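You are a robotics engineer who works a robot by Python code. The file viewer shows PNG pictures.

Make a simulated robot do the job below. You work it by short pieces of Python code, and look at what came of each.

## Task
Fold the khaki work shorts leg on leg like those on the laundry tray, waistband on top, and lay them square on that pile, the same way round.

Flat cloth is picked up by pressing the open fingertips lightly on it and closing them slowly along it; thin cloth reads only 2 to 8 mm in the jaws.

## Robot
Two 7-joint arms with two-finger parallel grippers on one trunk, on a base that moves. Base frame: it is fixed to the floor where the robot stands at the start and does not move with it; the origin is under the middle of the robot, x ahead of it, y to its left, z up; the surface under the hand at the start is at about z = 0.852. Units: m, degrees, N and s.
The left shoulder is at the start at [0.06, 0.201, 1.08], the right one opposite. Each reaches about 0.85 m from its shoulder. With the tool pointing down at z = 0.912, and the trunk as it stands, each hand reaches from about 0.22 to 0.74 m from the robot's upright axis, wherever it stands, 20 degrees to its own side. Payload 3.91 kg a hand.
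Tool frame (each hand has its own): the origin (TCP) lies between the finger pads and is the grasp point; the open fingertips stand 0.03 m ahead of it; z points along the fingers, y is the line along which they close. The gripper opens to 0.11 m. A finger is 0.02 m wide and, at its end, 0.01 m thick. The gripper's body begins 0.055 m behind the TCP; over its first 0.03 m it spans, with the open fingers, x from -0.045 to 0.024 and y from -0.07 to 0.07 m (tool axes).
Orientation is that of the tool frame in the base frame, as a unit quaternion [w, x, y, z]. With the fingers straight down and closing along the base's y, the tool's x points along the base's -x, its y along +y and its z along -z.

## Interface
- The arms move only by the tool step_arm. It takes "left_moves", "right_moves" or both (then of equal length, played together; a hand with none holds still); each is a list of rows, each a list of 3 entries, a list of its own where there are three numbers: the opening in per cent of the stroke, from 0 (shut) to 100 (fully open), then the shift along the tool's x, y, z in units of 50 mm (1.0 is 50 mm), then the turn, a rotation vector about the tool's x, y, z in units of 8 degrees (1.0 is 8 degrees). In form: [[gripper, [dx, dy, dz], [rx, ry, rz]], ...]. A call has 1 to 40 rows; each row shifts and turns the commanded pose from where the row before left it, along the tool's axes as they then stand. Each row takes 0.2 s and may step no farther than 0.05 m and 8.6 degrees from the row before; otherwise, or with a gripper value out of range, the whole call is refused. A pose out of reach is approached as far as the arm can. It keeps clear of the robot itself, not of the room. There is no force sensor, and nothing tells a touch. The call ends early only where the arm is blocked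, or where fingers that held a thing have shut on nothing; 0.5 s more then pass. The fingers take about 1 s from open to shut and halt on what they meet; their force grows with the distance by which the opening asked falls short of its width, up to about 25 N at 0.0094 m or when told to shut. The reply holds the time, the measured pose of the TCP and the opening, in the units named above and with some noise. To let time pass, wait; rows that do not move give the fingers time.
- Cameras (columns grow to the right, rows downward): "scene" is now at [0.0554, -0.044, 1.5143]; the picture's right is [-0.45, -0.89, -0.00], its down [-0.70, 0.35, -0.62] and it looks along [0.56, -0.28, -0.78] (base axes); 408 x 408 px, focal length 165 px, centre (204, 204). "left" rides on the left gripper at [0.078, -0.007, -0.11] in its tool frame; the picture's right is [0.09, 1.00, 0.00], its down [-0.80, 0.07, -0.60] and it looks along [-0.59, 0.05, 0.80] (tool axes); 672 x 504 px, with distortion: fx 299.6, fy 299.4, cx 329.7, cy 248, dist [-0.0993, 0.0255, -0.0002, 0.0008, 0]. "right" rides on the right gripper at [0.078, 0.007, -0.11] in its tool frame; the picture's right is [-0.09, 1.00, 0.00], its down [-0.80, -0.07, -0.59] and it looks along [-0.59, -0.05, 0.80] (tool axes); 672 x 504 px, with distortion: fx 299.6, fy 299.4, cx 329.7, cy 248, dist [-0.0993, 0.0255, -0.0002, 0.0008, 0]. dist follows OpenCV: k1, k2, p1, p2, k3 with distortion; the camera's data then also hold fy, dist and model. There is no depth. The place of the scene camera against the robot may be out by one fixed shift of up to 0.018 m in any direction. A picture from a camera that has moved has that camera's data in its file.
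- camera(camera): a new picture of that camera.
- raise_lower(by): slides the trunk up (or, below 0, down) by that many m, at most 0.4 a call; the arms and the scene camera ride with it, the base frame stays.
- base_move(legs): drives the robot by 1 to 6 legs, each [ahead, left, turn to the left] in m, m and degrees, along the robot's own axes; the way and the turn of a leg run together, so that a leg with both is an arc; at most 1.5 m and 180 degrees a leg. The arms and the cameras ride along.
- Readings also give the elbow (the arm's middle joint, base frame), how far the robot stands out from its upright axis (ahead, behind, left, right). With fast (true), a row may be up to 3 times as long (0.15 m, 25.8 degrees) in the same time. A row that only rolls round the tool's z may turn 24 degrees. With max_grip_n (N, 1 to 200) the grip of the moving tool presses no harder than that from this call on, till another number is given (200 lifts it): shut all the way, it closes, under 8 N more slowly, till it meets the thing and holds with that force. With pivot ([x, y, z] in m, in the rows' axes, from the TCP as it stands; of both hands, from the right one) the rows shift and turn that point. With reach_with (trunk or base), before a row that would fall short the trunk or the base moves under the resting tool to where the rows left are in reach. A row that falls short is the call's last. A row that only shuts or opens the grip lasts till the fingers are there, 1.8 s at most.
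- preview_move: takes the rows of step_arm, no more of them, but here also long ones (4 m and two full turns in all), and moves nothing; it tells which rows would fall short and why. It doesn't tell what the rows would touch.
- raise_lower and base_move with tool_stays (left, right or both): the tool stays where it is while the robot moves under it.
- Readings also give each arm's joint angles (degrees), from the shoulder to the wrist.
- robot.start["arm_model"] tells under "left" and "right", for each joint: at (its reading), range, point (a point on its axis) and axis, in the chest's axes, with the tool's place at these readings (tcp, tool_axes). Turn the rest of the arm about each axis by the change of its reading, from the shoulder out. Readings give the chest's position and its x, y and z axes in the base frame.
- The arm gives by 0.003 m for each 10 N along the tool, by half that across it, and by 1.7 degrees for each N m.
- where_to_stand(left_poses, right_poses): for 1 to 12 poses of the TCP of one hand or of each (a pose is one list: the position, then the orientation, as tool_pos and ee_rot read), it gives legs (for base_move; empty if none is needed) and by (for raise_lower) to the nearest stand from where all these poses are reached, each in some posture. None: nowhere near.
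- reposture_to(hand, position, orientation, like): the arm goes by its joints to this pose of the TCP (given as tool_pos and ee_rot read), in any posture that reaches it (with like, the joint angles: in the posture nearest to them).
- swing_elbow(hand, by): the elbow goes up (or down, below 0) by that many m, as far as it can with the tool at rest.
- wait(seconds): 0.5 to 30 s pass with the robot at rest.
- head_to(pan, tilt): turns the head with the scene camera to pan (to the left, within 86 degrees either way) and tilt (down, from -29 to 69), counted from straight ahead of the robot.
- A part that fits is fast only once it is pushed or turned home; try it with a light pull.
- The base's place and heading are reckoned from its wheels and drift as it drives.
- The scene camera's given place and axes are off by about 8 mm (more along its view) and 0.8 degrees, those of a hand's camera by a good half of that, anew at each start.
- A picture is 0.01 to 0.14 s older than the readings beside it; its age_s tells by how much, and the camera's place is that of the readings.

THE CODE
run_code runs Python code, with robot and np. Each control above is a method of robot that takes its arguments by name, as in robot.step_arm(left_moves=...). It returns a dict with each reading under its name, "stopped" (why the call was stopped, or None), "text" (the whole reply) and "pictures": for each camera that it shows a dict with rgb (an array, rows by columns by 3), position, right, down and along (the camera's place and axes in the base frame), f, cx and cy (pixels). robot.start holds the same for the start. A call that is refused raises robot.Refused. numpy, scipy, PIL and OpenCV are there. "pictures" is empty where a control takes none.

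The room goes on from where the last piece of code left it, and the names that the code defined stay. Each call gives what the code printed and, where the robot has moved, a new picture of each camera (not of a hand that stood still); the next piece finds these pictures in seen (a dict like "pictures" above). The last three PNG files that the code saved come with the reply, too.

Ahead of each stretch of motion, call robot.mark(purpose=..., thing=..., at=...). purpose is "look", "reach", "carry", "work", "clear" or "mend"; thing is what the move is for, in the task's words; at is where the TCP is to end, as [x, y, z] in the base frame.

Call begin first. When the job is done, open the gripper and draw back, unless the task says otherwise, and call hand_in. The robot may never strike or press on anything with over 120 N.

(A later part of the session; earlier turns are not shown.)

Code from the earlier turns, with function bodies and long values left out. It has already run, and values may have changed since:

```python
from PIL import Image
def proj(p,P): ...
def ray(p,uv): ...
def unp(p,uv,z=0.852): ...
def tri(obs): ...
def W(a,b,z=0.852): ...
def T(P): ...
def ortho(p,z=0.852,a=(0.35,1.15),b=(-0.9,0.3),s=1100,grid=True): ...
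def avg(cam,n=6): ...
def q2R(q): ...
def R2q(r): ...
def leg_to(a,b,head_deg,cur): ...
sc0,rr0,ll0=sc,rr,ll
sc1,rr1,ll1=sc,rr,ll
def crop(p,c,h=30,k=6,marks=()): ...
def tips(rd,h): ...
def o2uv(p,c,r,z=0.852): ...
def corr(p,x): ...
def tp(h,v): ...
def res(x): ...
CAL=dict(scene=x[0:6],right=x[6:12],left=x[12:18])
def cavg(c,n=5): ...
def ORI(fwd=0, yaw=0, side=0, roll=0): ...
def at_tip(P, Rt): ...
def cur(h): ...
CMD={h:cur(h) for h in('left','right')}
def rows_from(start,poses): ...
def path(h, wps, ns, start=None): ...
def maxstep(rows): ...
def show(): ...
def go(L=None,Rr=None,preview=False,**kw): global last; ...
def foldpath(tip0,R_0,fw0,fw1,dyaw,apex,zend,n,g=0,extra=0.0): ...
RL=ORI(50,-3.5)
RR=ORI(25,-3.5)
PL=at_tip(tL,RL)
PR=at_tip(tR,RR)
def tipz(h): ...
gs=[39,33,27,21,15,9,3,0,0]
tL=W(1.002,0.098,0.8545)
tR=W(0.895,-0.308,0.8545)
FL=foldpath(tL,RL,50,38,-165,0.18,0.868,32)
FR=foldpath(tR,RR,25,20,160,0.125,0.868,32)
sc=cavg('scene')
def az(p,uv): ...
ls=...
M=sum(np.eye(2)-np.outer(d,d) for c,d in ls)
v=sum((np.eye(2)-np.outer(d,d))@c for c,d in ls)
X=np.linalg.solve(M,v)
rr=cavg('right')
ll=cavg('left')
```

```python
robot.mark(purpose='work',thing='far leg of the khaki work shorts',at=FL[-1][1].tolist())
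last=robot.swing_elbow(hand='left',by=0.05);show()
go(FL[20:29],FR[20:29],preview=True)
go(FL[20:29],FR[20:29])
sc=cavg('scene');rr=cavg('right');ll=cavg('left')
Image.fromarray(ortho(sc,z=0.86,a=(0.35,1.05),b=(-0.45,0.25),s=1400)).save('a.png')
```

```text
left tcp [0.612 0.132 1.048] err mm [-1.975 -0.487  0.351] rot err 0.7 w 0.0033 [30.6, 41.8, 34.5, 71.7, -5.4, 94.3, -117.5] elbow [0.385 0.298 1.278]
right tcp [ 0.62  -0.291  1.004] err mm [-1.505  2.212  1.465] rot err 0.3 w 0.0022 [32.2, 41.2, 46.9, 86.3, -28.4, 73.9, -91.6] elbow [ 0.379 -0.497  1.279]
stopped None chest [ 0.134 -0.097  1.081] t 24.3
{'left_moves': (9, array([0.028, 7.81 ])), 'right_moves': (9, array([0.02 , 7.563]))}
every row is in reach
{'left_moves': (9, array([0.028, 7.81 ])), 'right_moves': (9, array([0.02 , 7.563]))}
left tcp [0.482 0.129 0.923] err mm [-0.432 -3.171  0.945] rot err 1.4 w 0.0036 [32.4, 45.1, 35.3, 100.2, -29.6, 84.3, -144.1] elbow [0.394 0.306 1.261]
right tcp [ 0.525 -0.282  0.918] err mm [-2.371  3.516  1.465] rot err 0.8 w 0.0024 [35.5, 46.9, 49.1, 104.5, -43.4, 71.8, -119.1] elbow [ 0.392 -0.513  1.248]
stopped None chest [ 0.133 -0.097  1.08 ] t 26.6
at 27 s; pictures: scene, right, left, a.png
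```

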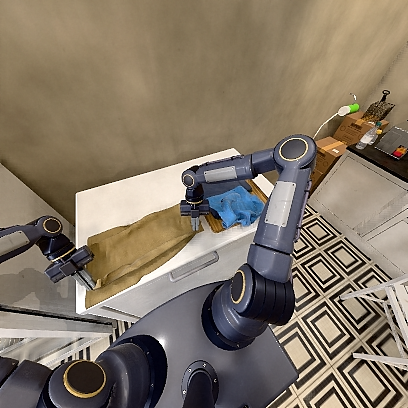

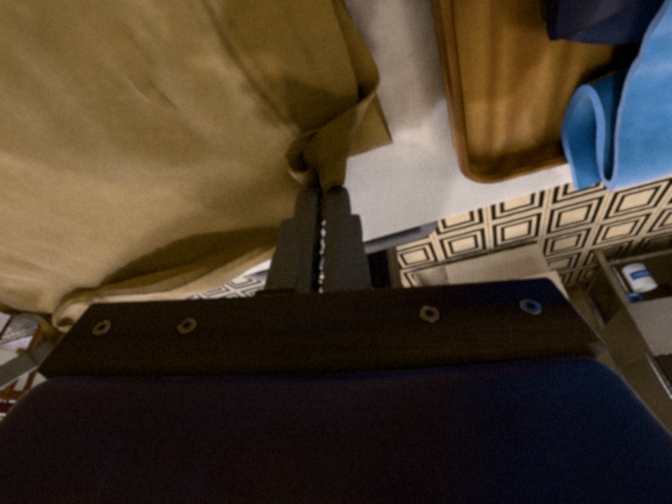

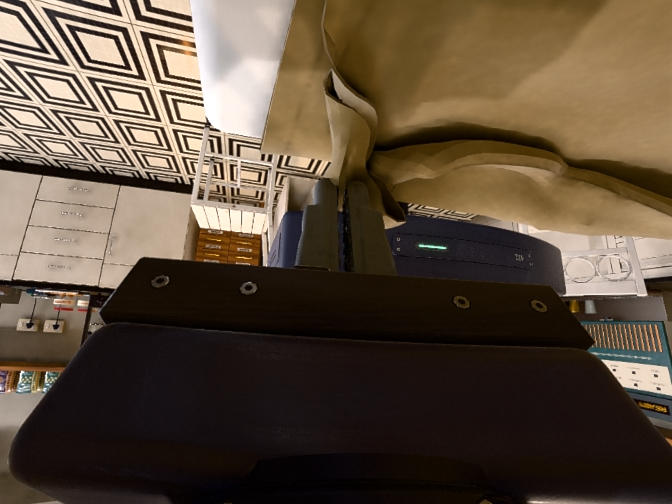

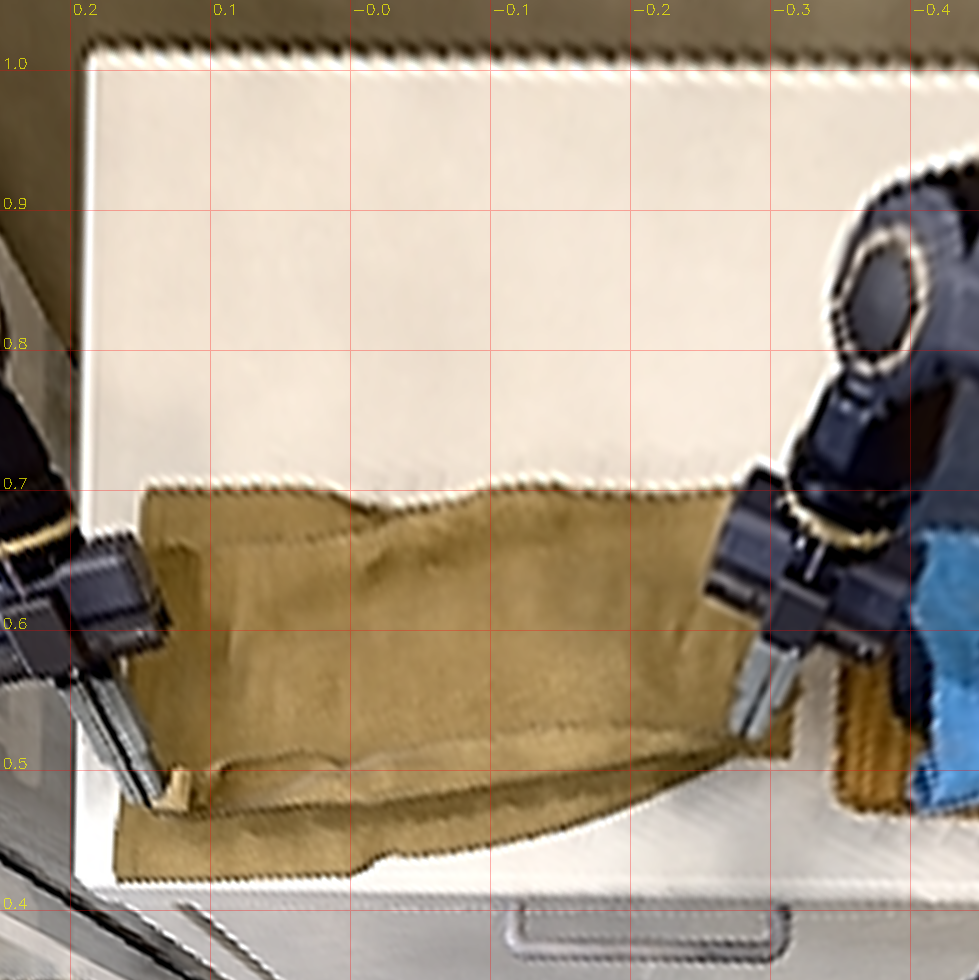

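```python
def gam(im,g=0.75): return np.clip((im/255.)**g*255,0,255).astype(np.uint8)
Image.fromarray(gam(ll['rgb'][0:280,230:672])).resize((1326,840),Image.BICUBIC).save('a.png')
Image.fromarray(gam(rr['rgb'][0:340,0:460])).resize((1380,1020),Image.BICUBIC).save('b.png')
Image.fromarray(gam(sc['rgb'][195:315,70:220],0.9)).resize((1350,1080),Image.BICUBIC).save('c.png')
```

```text
at 27 s; pictures: a.png, b.png, c.png
```

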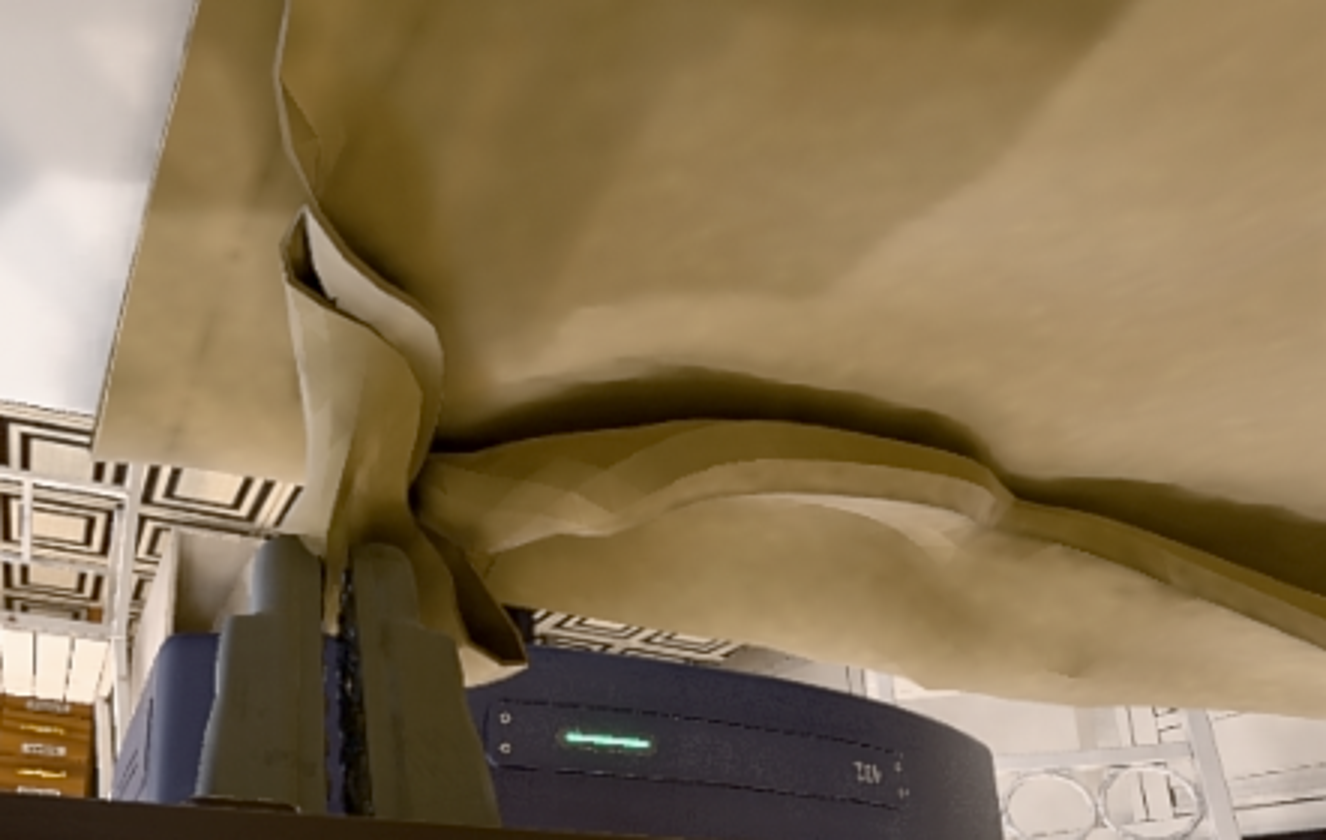

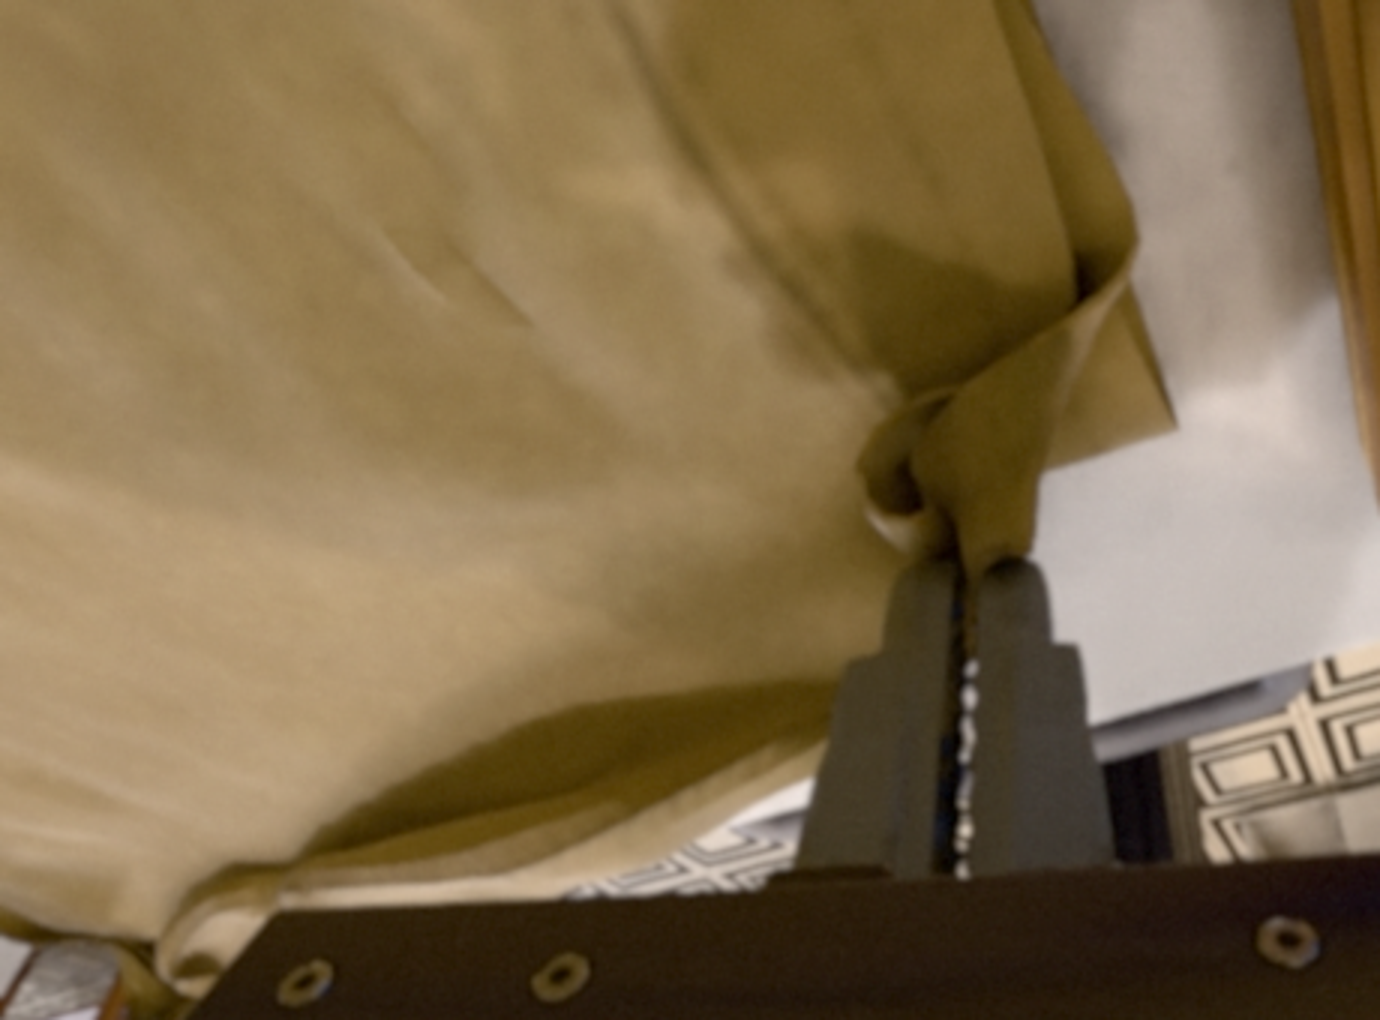

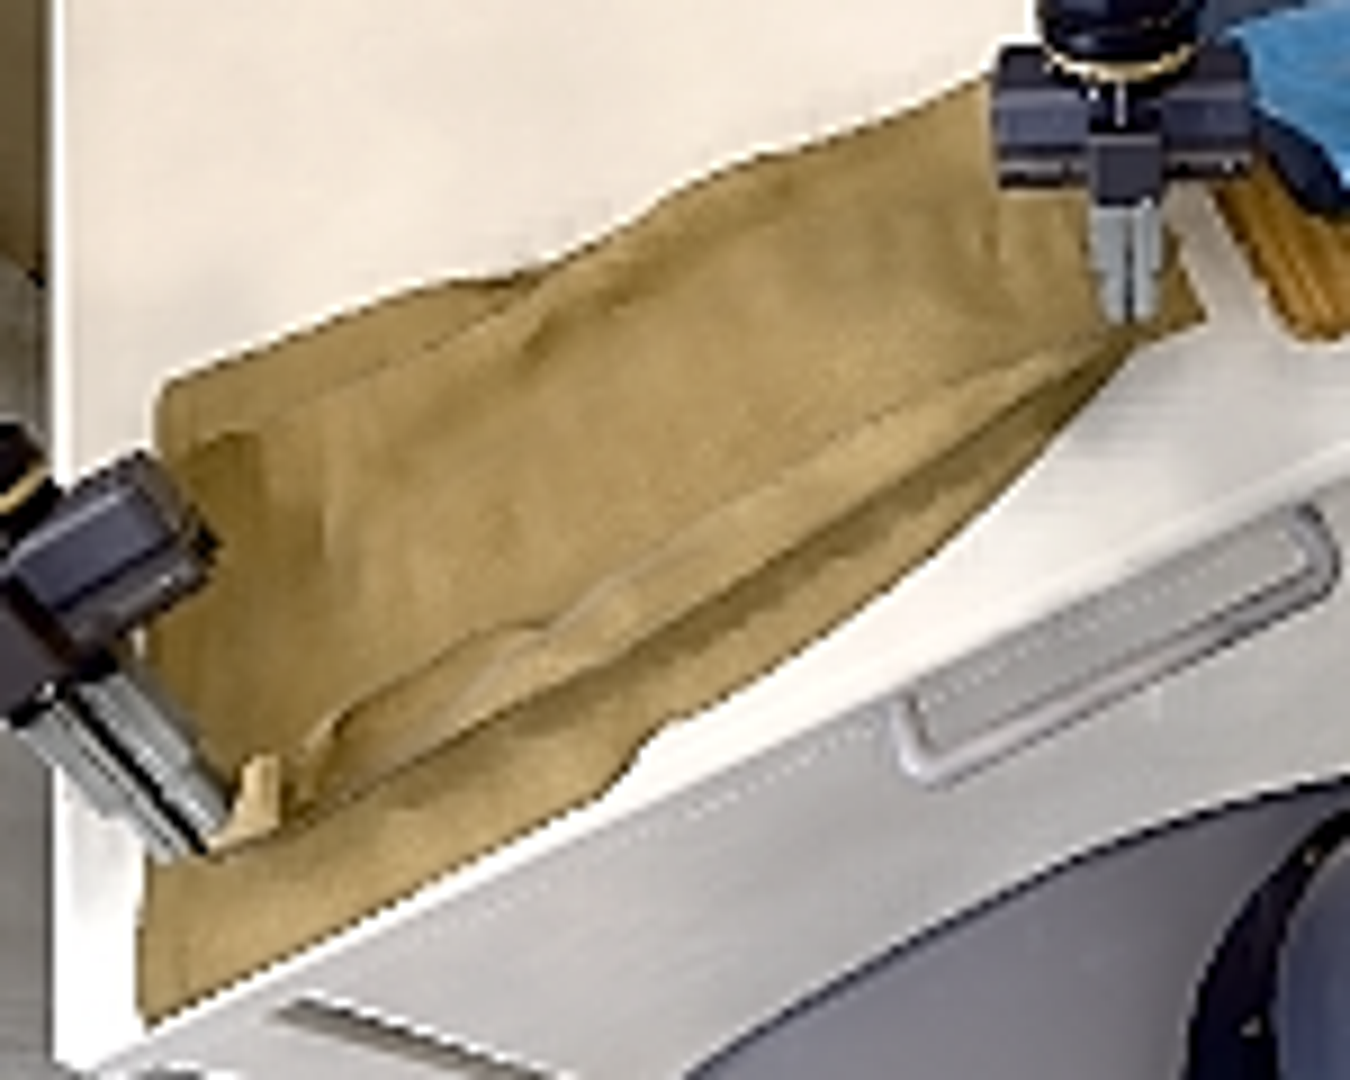

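```python
def tipof(h,c=None):
    P,Rt=c or CMD[h];return P+Rt.apply([0.01,0,0.03])
def TP(a,b,z,Rt,g=0): return (g,W(a,b,z)-Rt.apply([0.01,0,0.03]),Rt)
print(T(tipof('left')),T(tipof('right')))
RLe=ORI(36,-168.5);RRe=ORI(20,156.5);RLt=ORI(28,-168.5)
L=path('left',[TP(0.53,0.112,0.99,RLe),TP(0.66,0.105,1.07,RLt),TP(0.565,0.108,1.005,RLe),TP(0.507,0.112,0.888,RLe)],[4,5,5,5])
Rr=path('right',[TP(0.572,-0.268,0.95,RRe),TP(0.665,-0.272,1.0,RRe),TP(0.598,-0.269,0.96,RRe),TP(0.557,-0.266,0.886,RRe)],[4,5,5,5])
go(L,Rr,preview=True)
robot.mark(purpose='mend',thing='far leg of the khaki work shorts',at=L[-1][1].tolist())
go(L[:9],Rr[:9])
sc=cavg('scene')
Image.fromarray(gam(sc['rgb'][175:315,50:220],0.9)).resize((1190,980),Image.BICUBIC).save('c.png')
```

```text
[0.471 0.13  0.892] [ 0.527 -0.285  0.885]
{'left_moves': (19, array([0.039, 1.6  ])), 'right_moves': (19, array([0.028, 0.072]))}
every row is in reach
{'left_moves': (9, array([0.039, 1.6  ])), 'right_moves': (9, array([0.028, 0.072]))}
left tcp [0.664 0.107 1.101] err mm [-1.063  1.451 -0.183] rot err 0.5 w 0.0031 [-0.9, 48.8, 9.7, 45.7, -16.5, 114.6, -157.6] elbow [0.446 0.176 1.29 ]
right tcp [ 0.665 -0.271  1.032] err mm [-0.894  1.174  0.889] rot err 0.2 w 0.0023 [17.8, 53.9, 49.7, 62.8, -41.1, 100.1, -127.4] elbow [ 0.451 -0.446  1.238]
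stopped None chest [ 0.134 -0.097  1.08 ] t 29.8
at 30 s; pictures: scene, right, left, c.png
```

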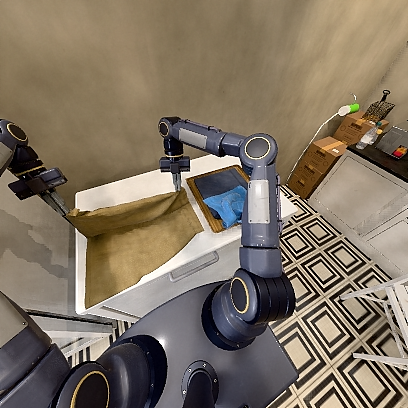

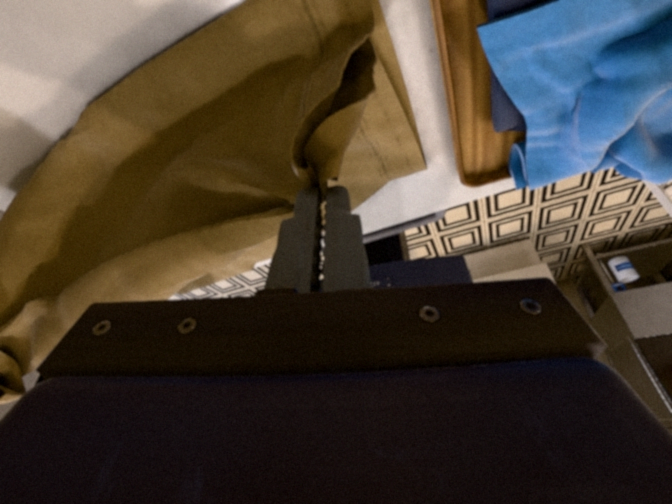

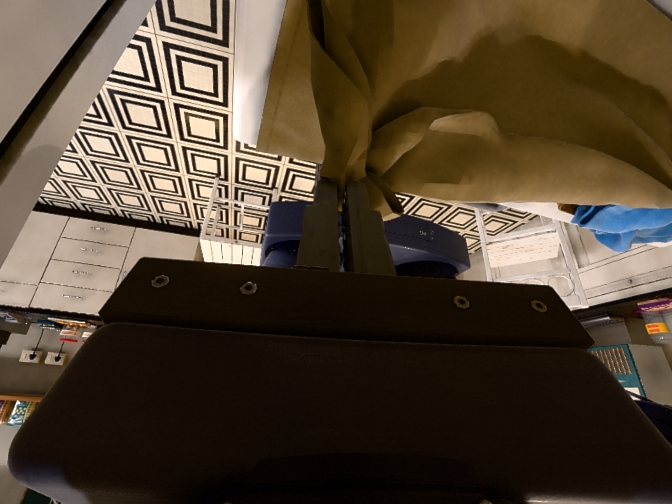

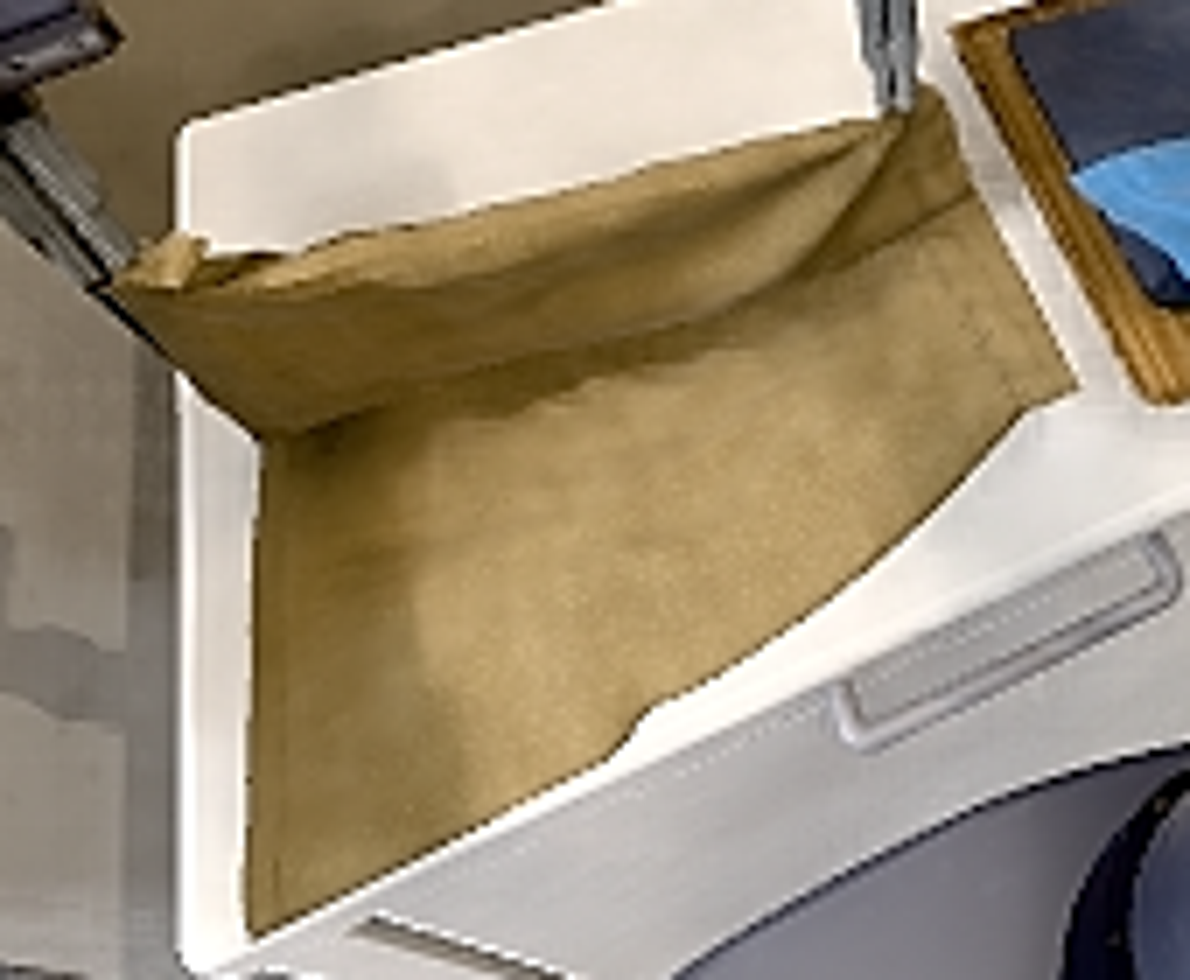

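```python
rr=cavg('right');ll=cavg('left')
Image.fromarray(ortho(sc,z=0.858,a=(0.35,1.05),b=(-0.45,0.25),s=1200)).save('a.png')
Image.fromarray(gam(ortho(rr,z=0.858,a=(0.4,0.85),b=(-0.45,0.25),s=1600))).save('b.png')
Image.fromarray(gam(ll['rgb'][0:280,230:672])).resize((1105,700),Image.BICUBIC).save('c.png')
```

```text
at 30 s; pictures: a.png, b.png, c.png
```

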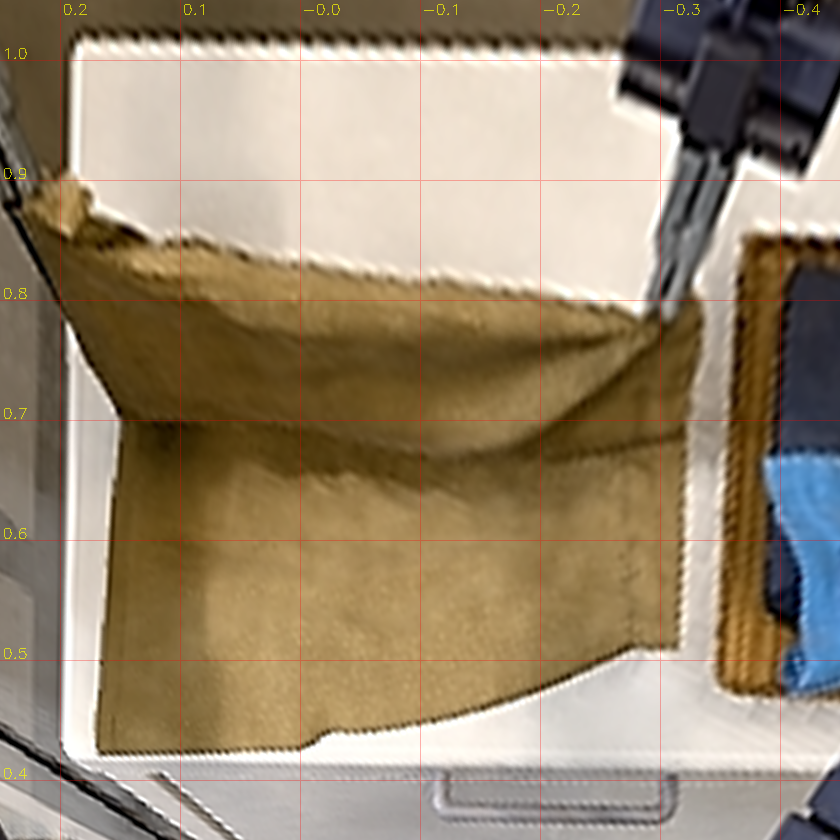

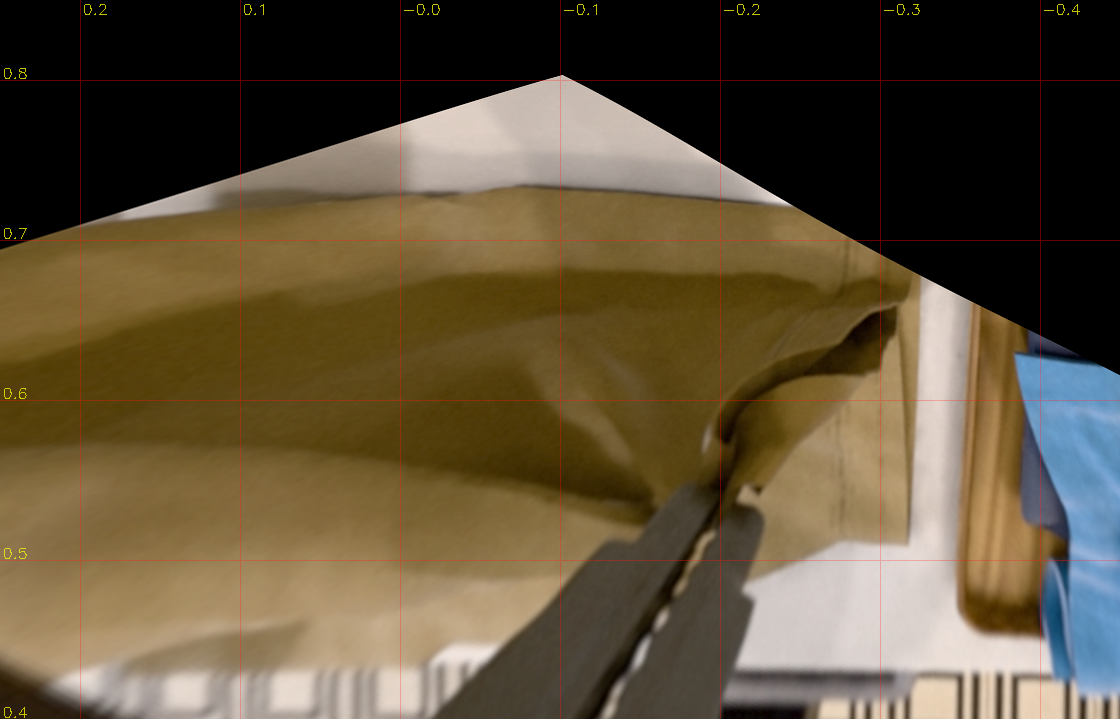

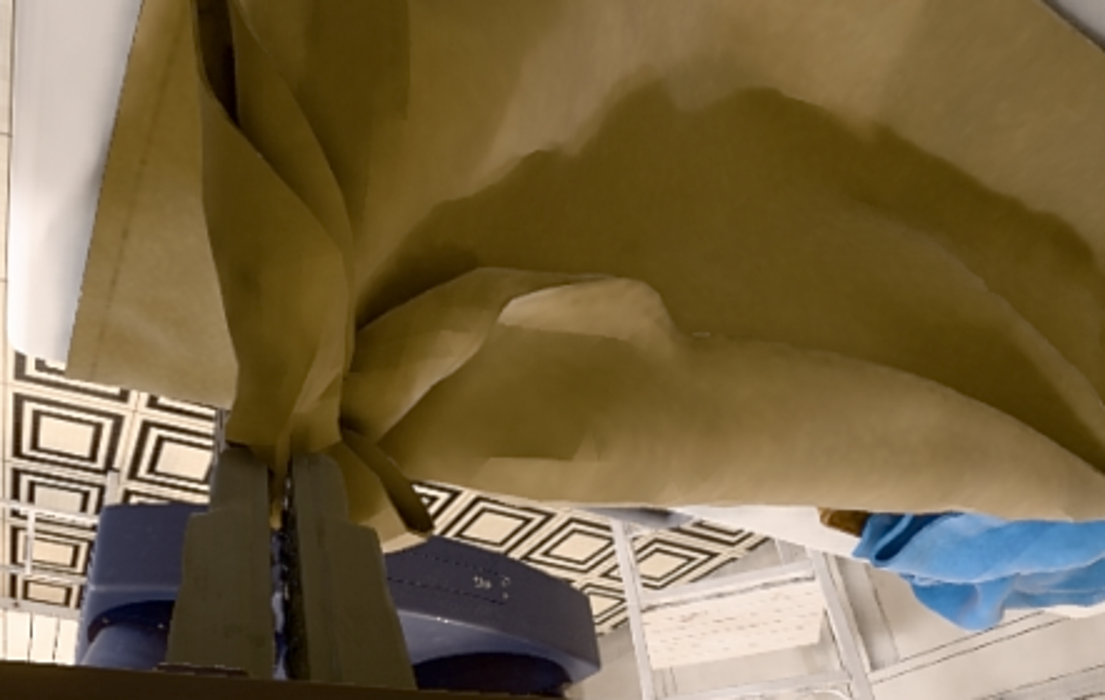

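```python
robot.mark(purpose='work',thing='far leg of the khaki work shorts',at=L[-1][1].tolist())
go(L[9:],Rr[9:])
sc=cavg('scene');rr=cavg('right');ll=cavg('left')
Image.fromarray(ortho(sc,z=0.862,a=(0.35,0.85),b=(-0.45,0.25),s=1600)).save('a.png')
Image.fromarray(gam(ll['rgb'][0:280,230:672])).resize((1105,700),Image.BICUBIC).save('c.png')
```

```text
{'left_moves': (10, array([0.03, 1.6 ])), 'right_moves': (10, array([0.02, 0.  ]))}
left tcp [0.515 0.114 0.918] err mm [-1.495  0.173  0.052] rot err 0.2 w 0.0031 [10.3, 43.1, 8.8, 94.9, -17.0, 78.6, -155.1] elbow [0.418 0.227 1.298]
right tcp [ 0.557 -0.265  0.918] err mm [-0.785  0.872  0.789] rot err 0.2 w 0.0023 [30.5, 50.9, 48.4, 97.4, -44.3, 75.1, -117.8] elbow [ 0.417 -0.497  1.235]
stopped None chest [ 0.134 -0.097  1.08 ] t 32.9
at 33 s; pictures: scene, right, left, a.png, c.png
```

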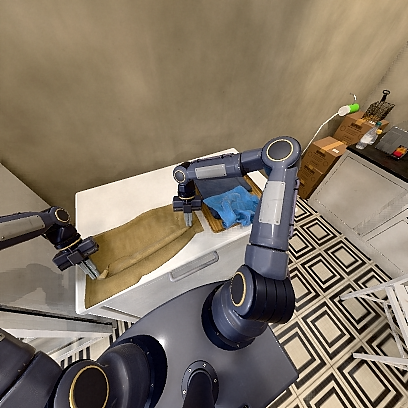

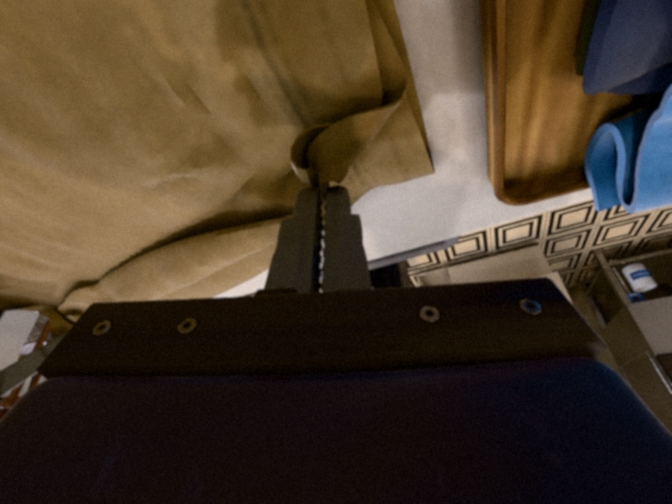

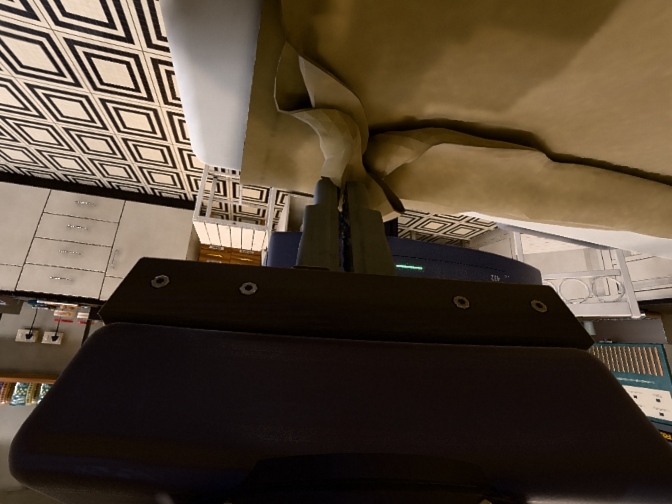

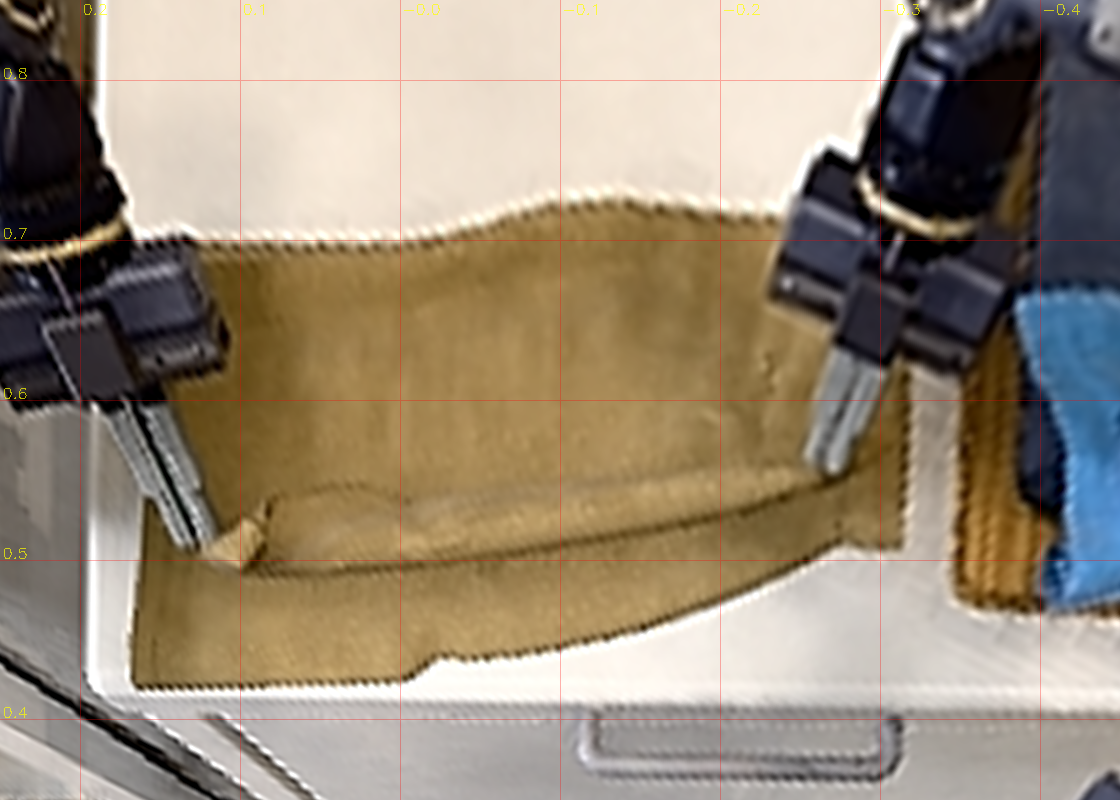

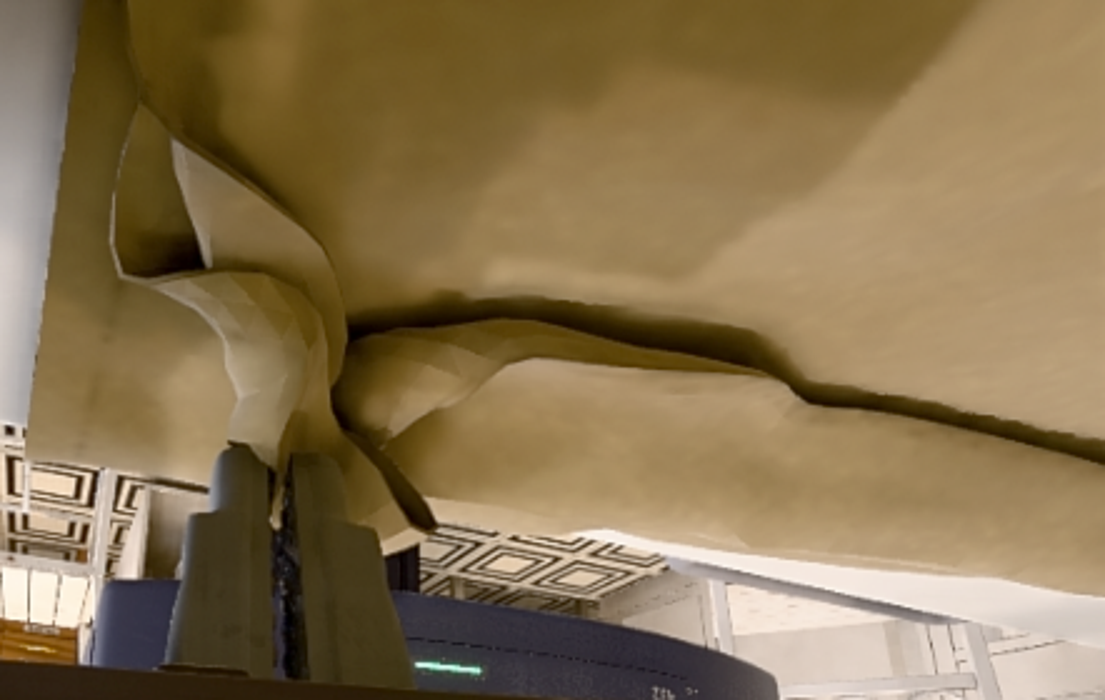

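```python
robot.mark(purpose='clear',thing='far leg of the khaki work shorts',at=W(0.5,0.16,0.99).tolist())
L=path('left',[TP(0.498,0.123,0.878,RLe)],[2]);Rr=path('right',[TP(0.55,-0.274,0.877,RRe)],[2])
L+=[TP(0.497,0.128,0.878,RLe,18),TP(0.495,0.131,0.878,RLe,22),TP(0.492,0.134,0.879,RLe,22)]
Rr+=[TP(0.549,-0.279,0.877,RRe,18),TP(0.547,-0.282,0.877,RRe,22),TP(0.544,-0.285,0.878,RRe,22)]
L+=[TP(0.48,0.148,0.887,RLe,22),TP(0.472,0.158,0.91,RLe,22),TP(0.475,0.16,0.945,RLe,22)]
Rr+=[TP(0.532,-0.298,0.888,RRe,22),TP(0.524,-0.308,0.91,RRe,22),TP(0.524,-0.315,0.945,RRe,22)]
go(L,Rr)
sc=cavg('scene');rr=cavg('right');ll=cavg('left')
Image.fromarray(ortho(sc,z=0.862,a=(0.35,0.85),b=(-0.45,0.25),s=1600)).save('a.png')
```

```text
{'left_moves': (8, array([0.035, 0.   ])), 'right_moves': (8, array([0.036, 0.   ]))}
left tcp [0.483 0.163 0.975] err mm [-1.047  0.901  0.052] rot err 0.4 w 0.0243 [13.6, 31.1, 7.4, 99.5, -16.9, 84.7, -161.5] elbow [0.361 0.242 1.337]
right tcp [ 0.523 -0.315  0.978] err mm [-1.542  0.75   1.189] rot err 0.2 w 0.0243 [39.5, 38.2, 53.6, 102.4, -37.5, 79.9, -124.7] elbow [ 0.351 -0.515  1.283]
stopped None chest [ 0.133 -0.097  1.079] t 35.2
at 35 s; pictures: scene, right, left, a.png
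```

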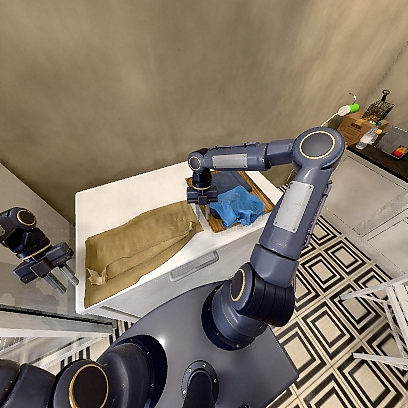

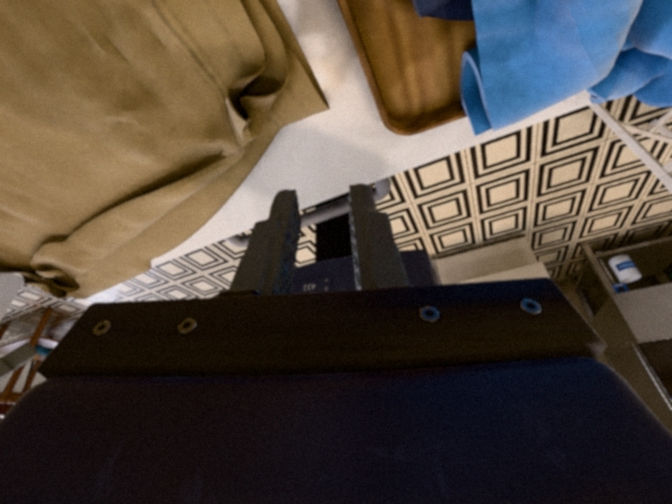

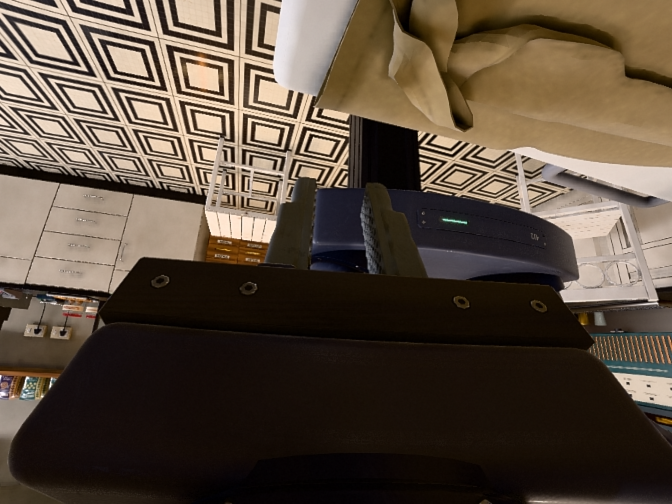

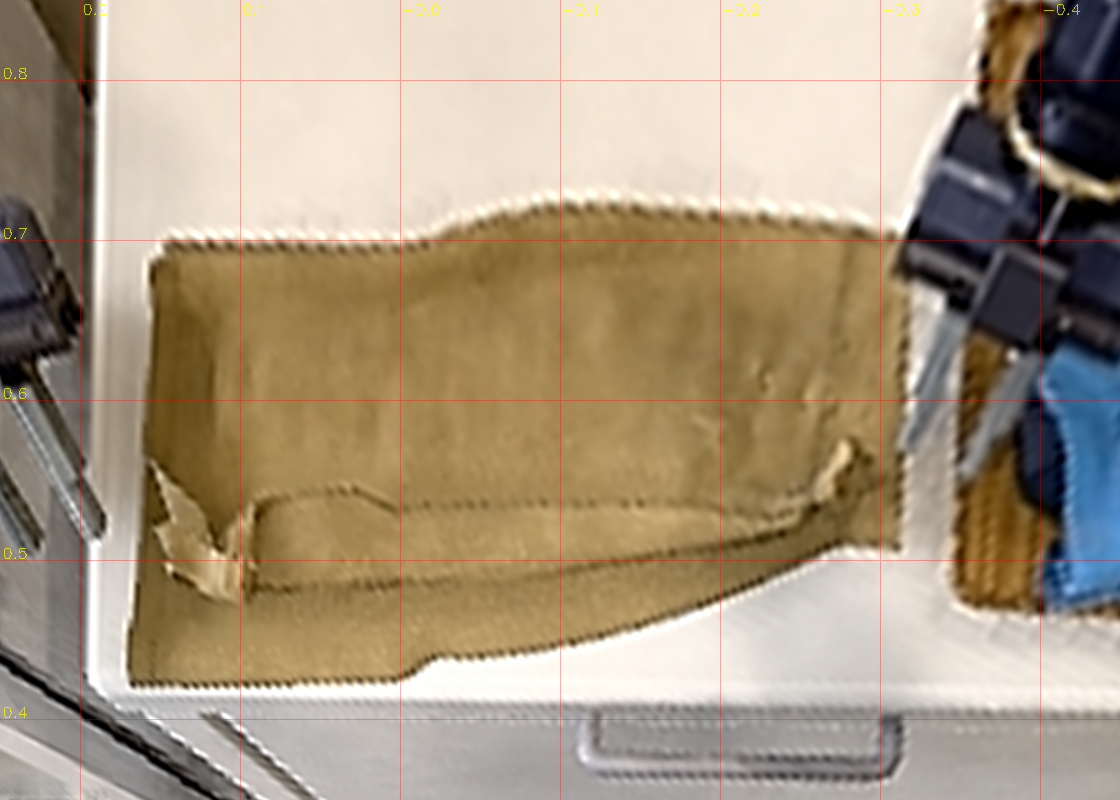

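```python
sc2,rr2,ll2=sc,rr,ll
Image.fromarray(gam(ll['rgb'][0:190,280:672])).resize((1568,760),Image.BICUBIC).save('a.png')
Image.fromarray(gam(rr['rgb'][0:320,0:360])).resize((1260,1120),Image.BICUBIC).save('b.png')
Image.fromarray(gam(sc['rgb'][195:315,70:220],0.9)).resize((1350,1080),Image.BICUBIC).save('c.png')
print(T(ll['position']),T(rr['position']),T(sc['position']))
```

```text
[0.605 0.199 1.022] [ 0.612 -0.364  1.05 ] [ 0.18  -0.149  1.501]
at 35 s; pictures: a.png, b.png, c.png
```

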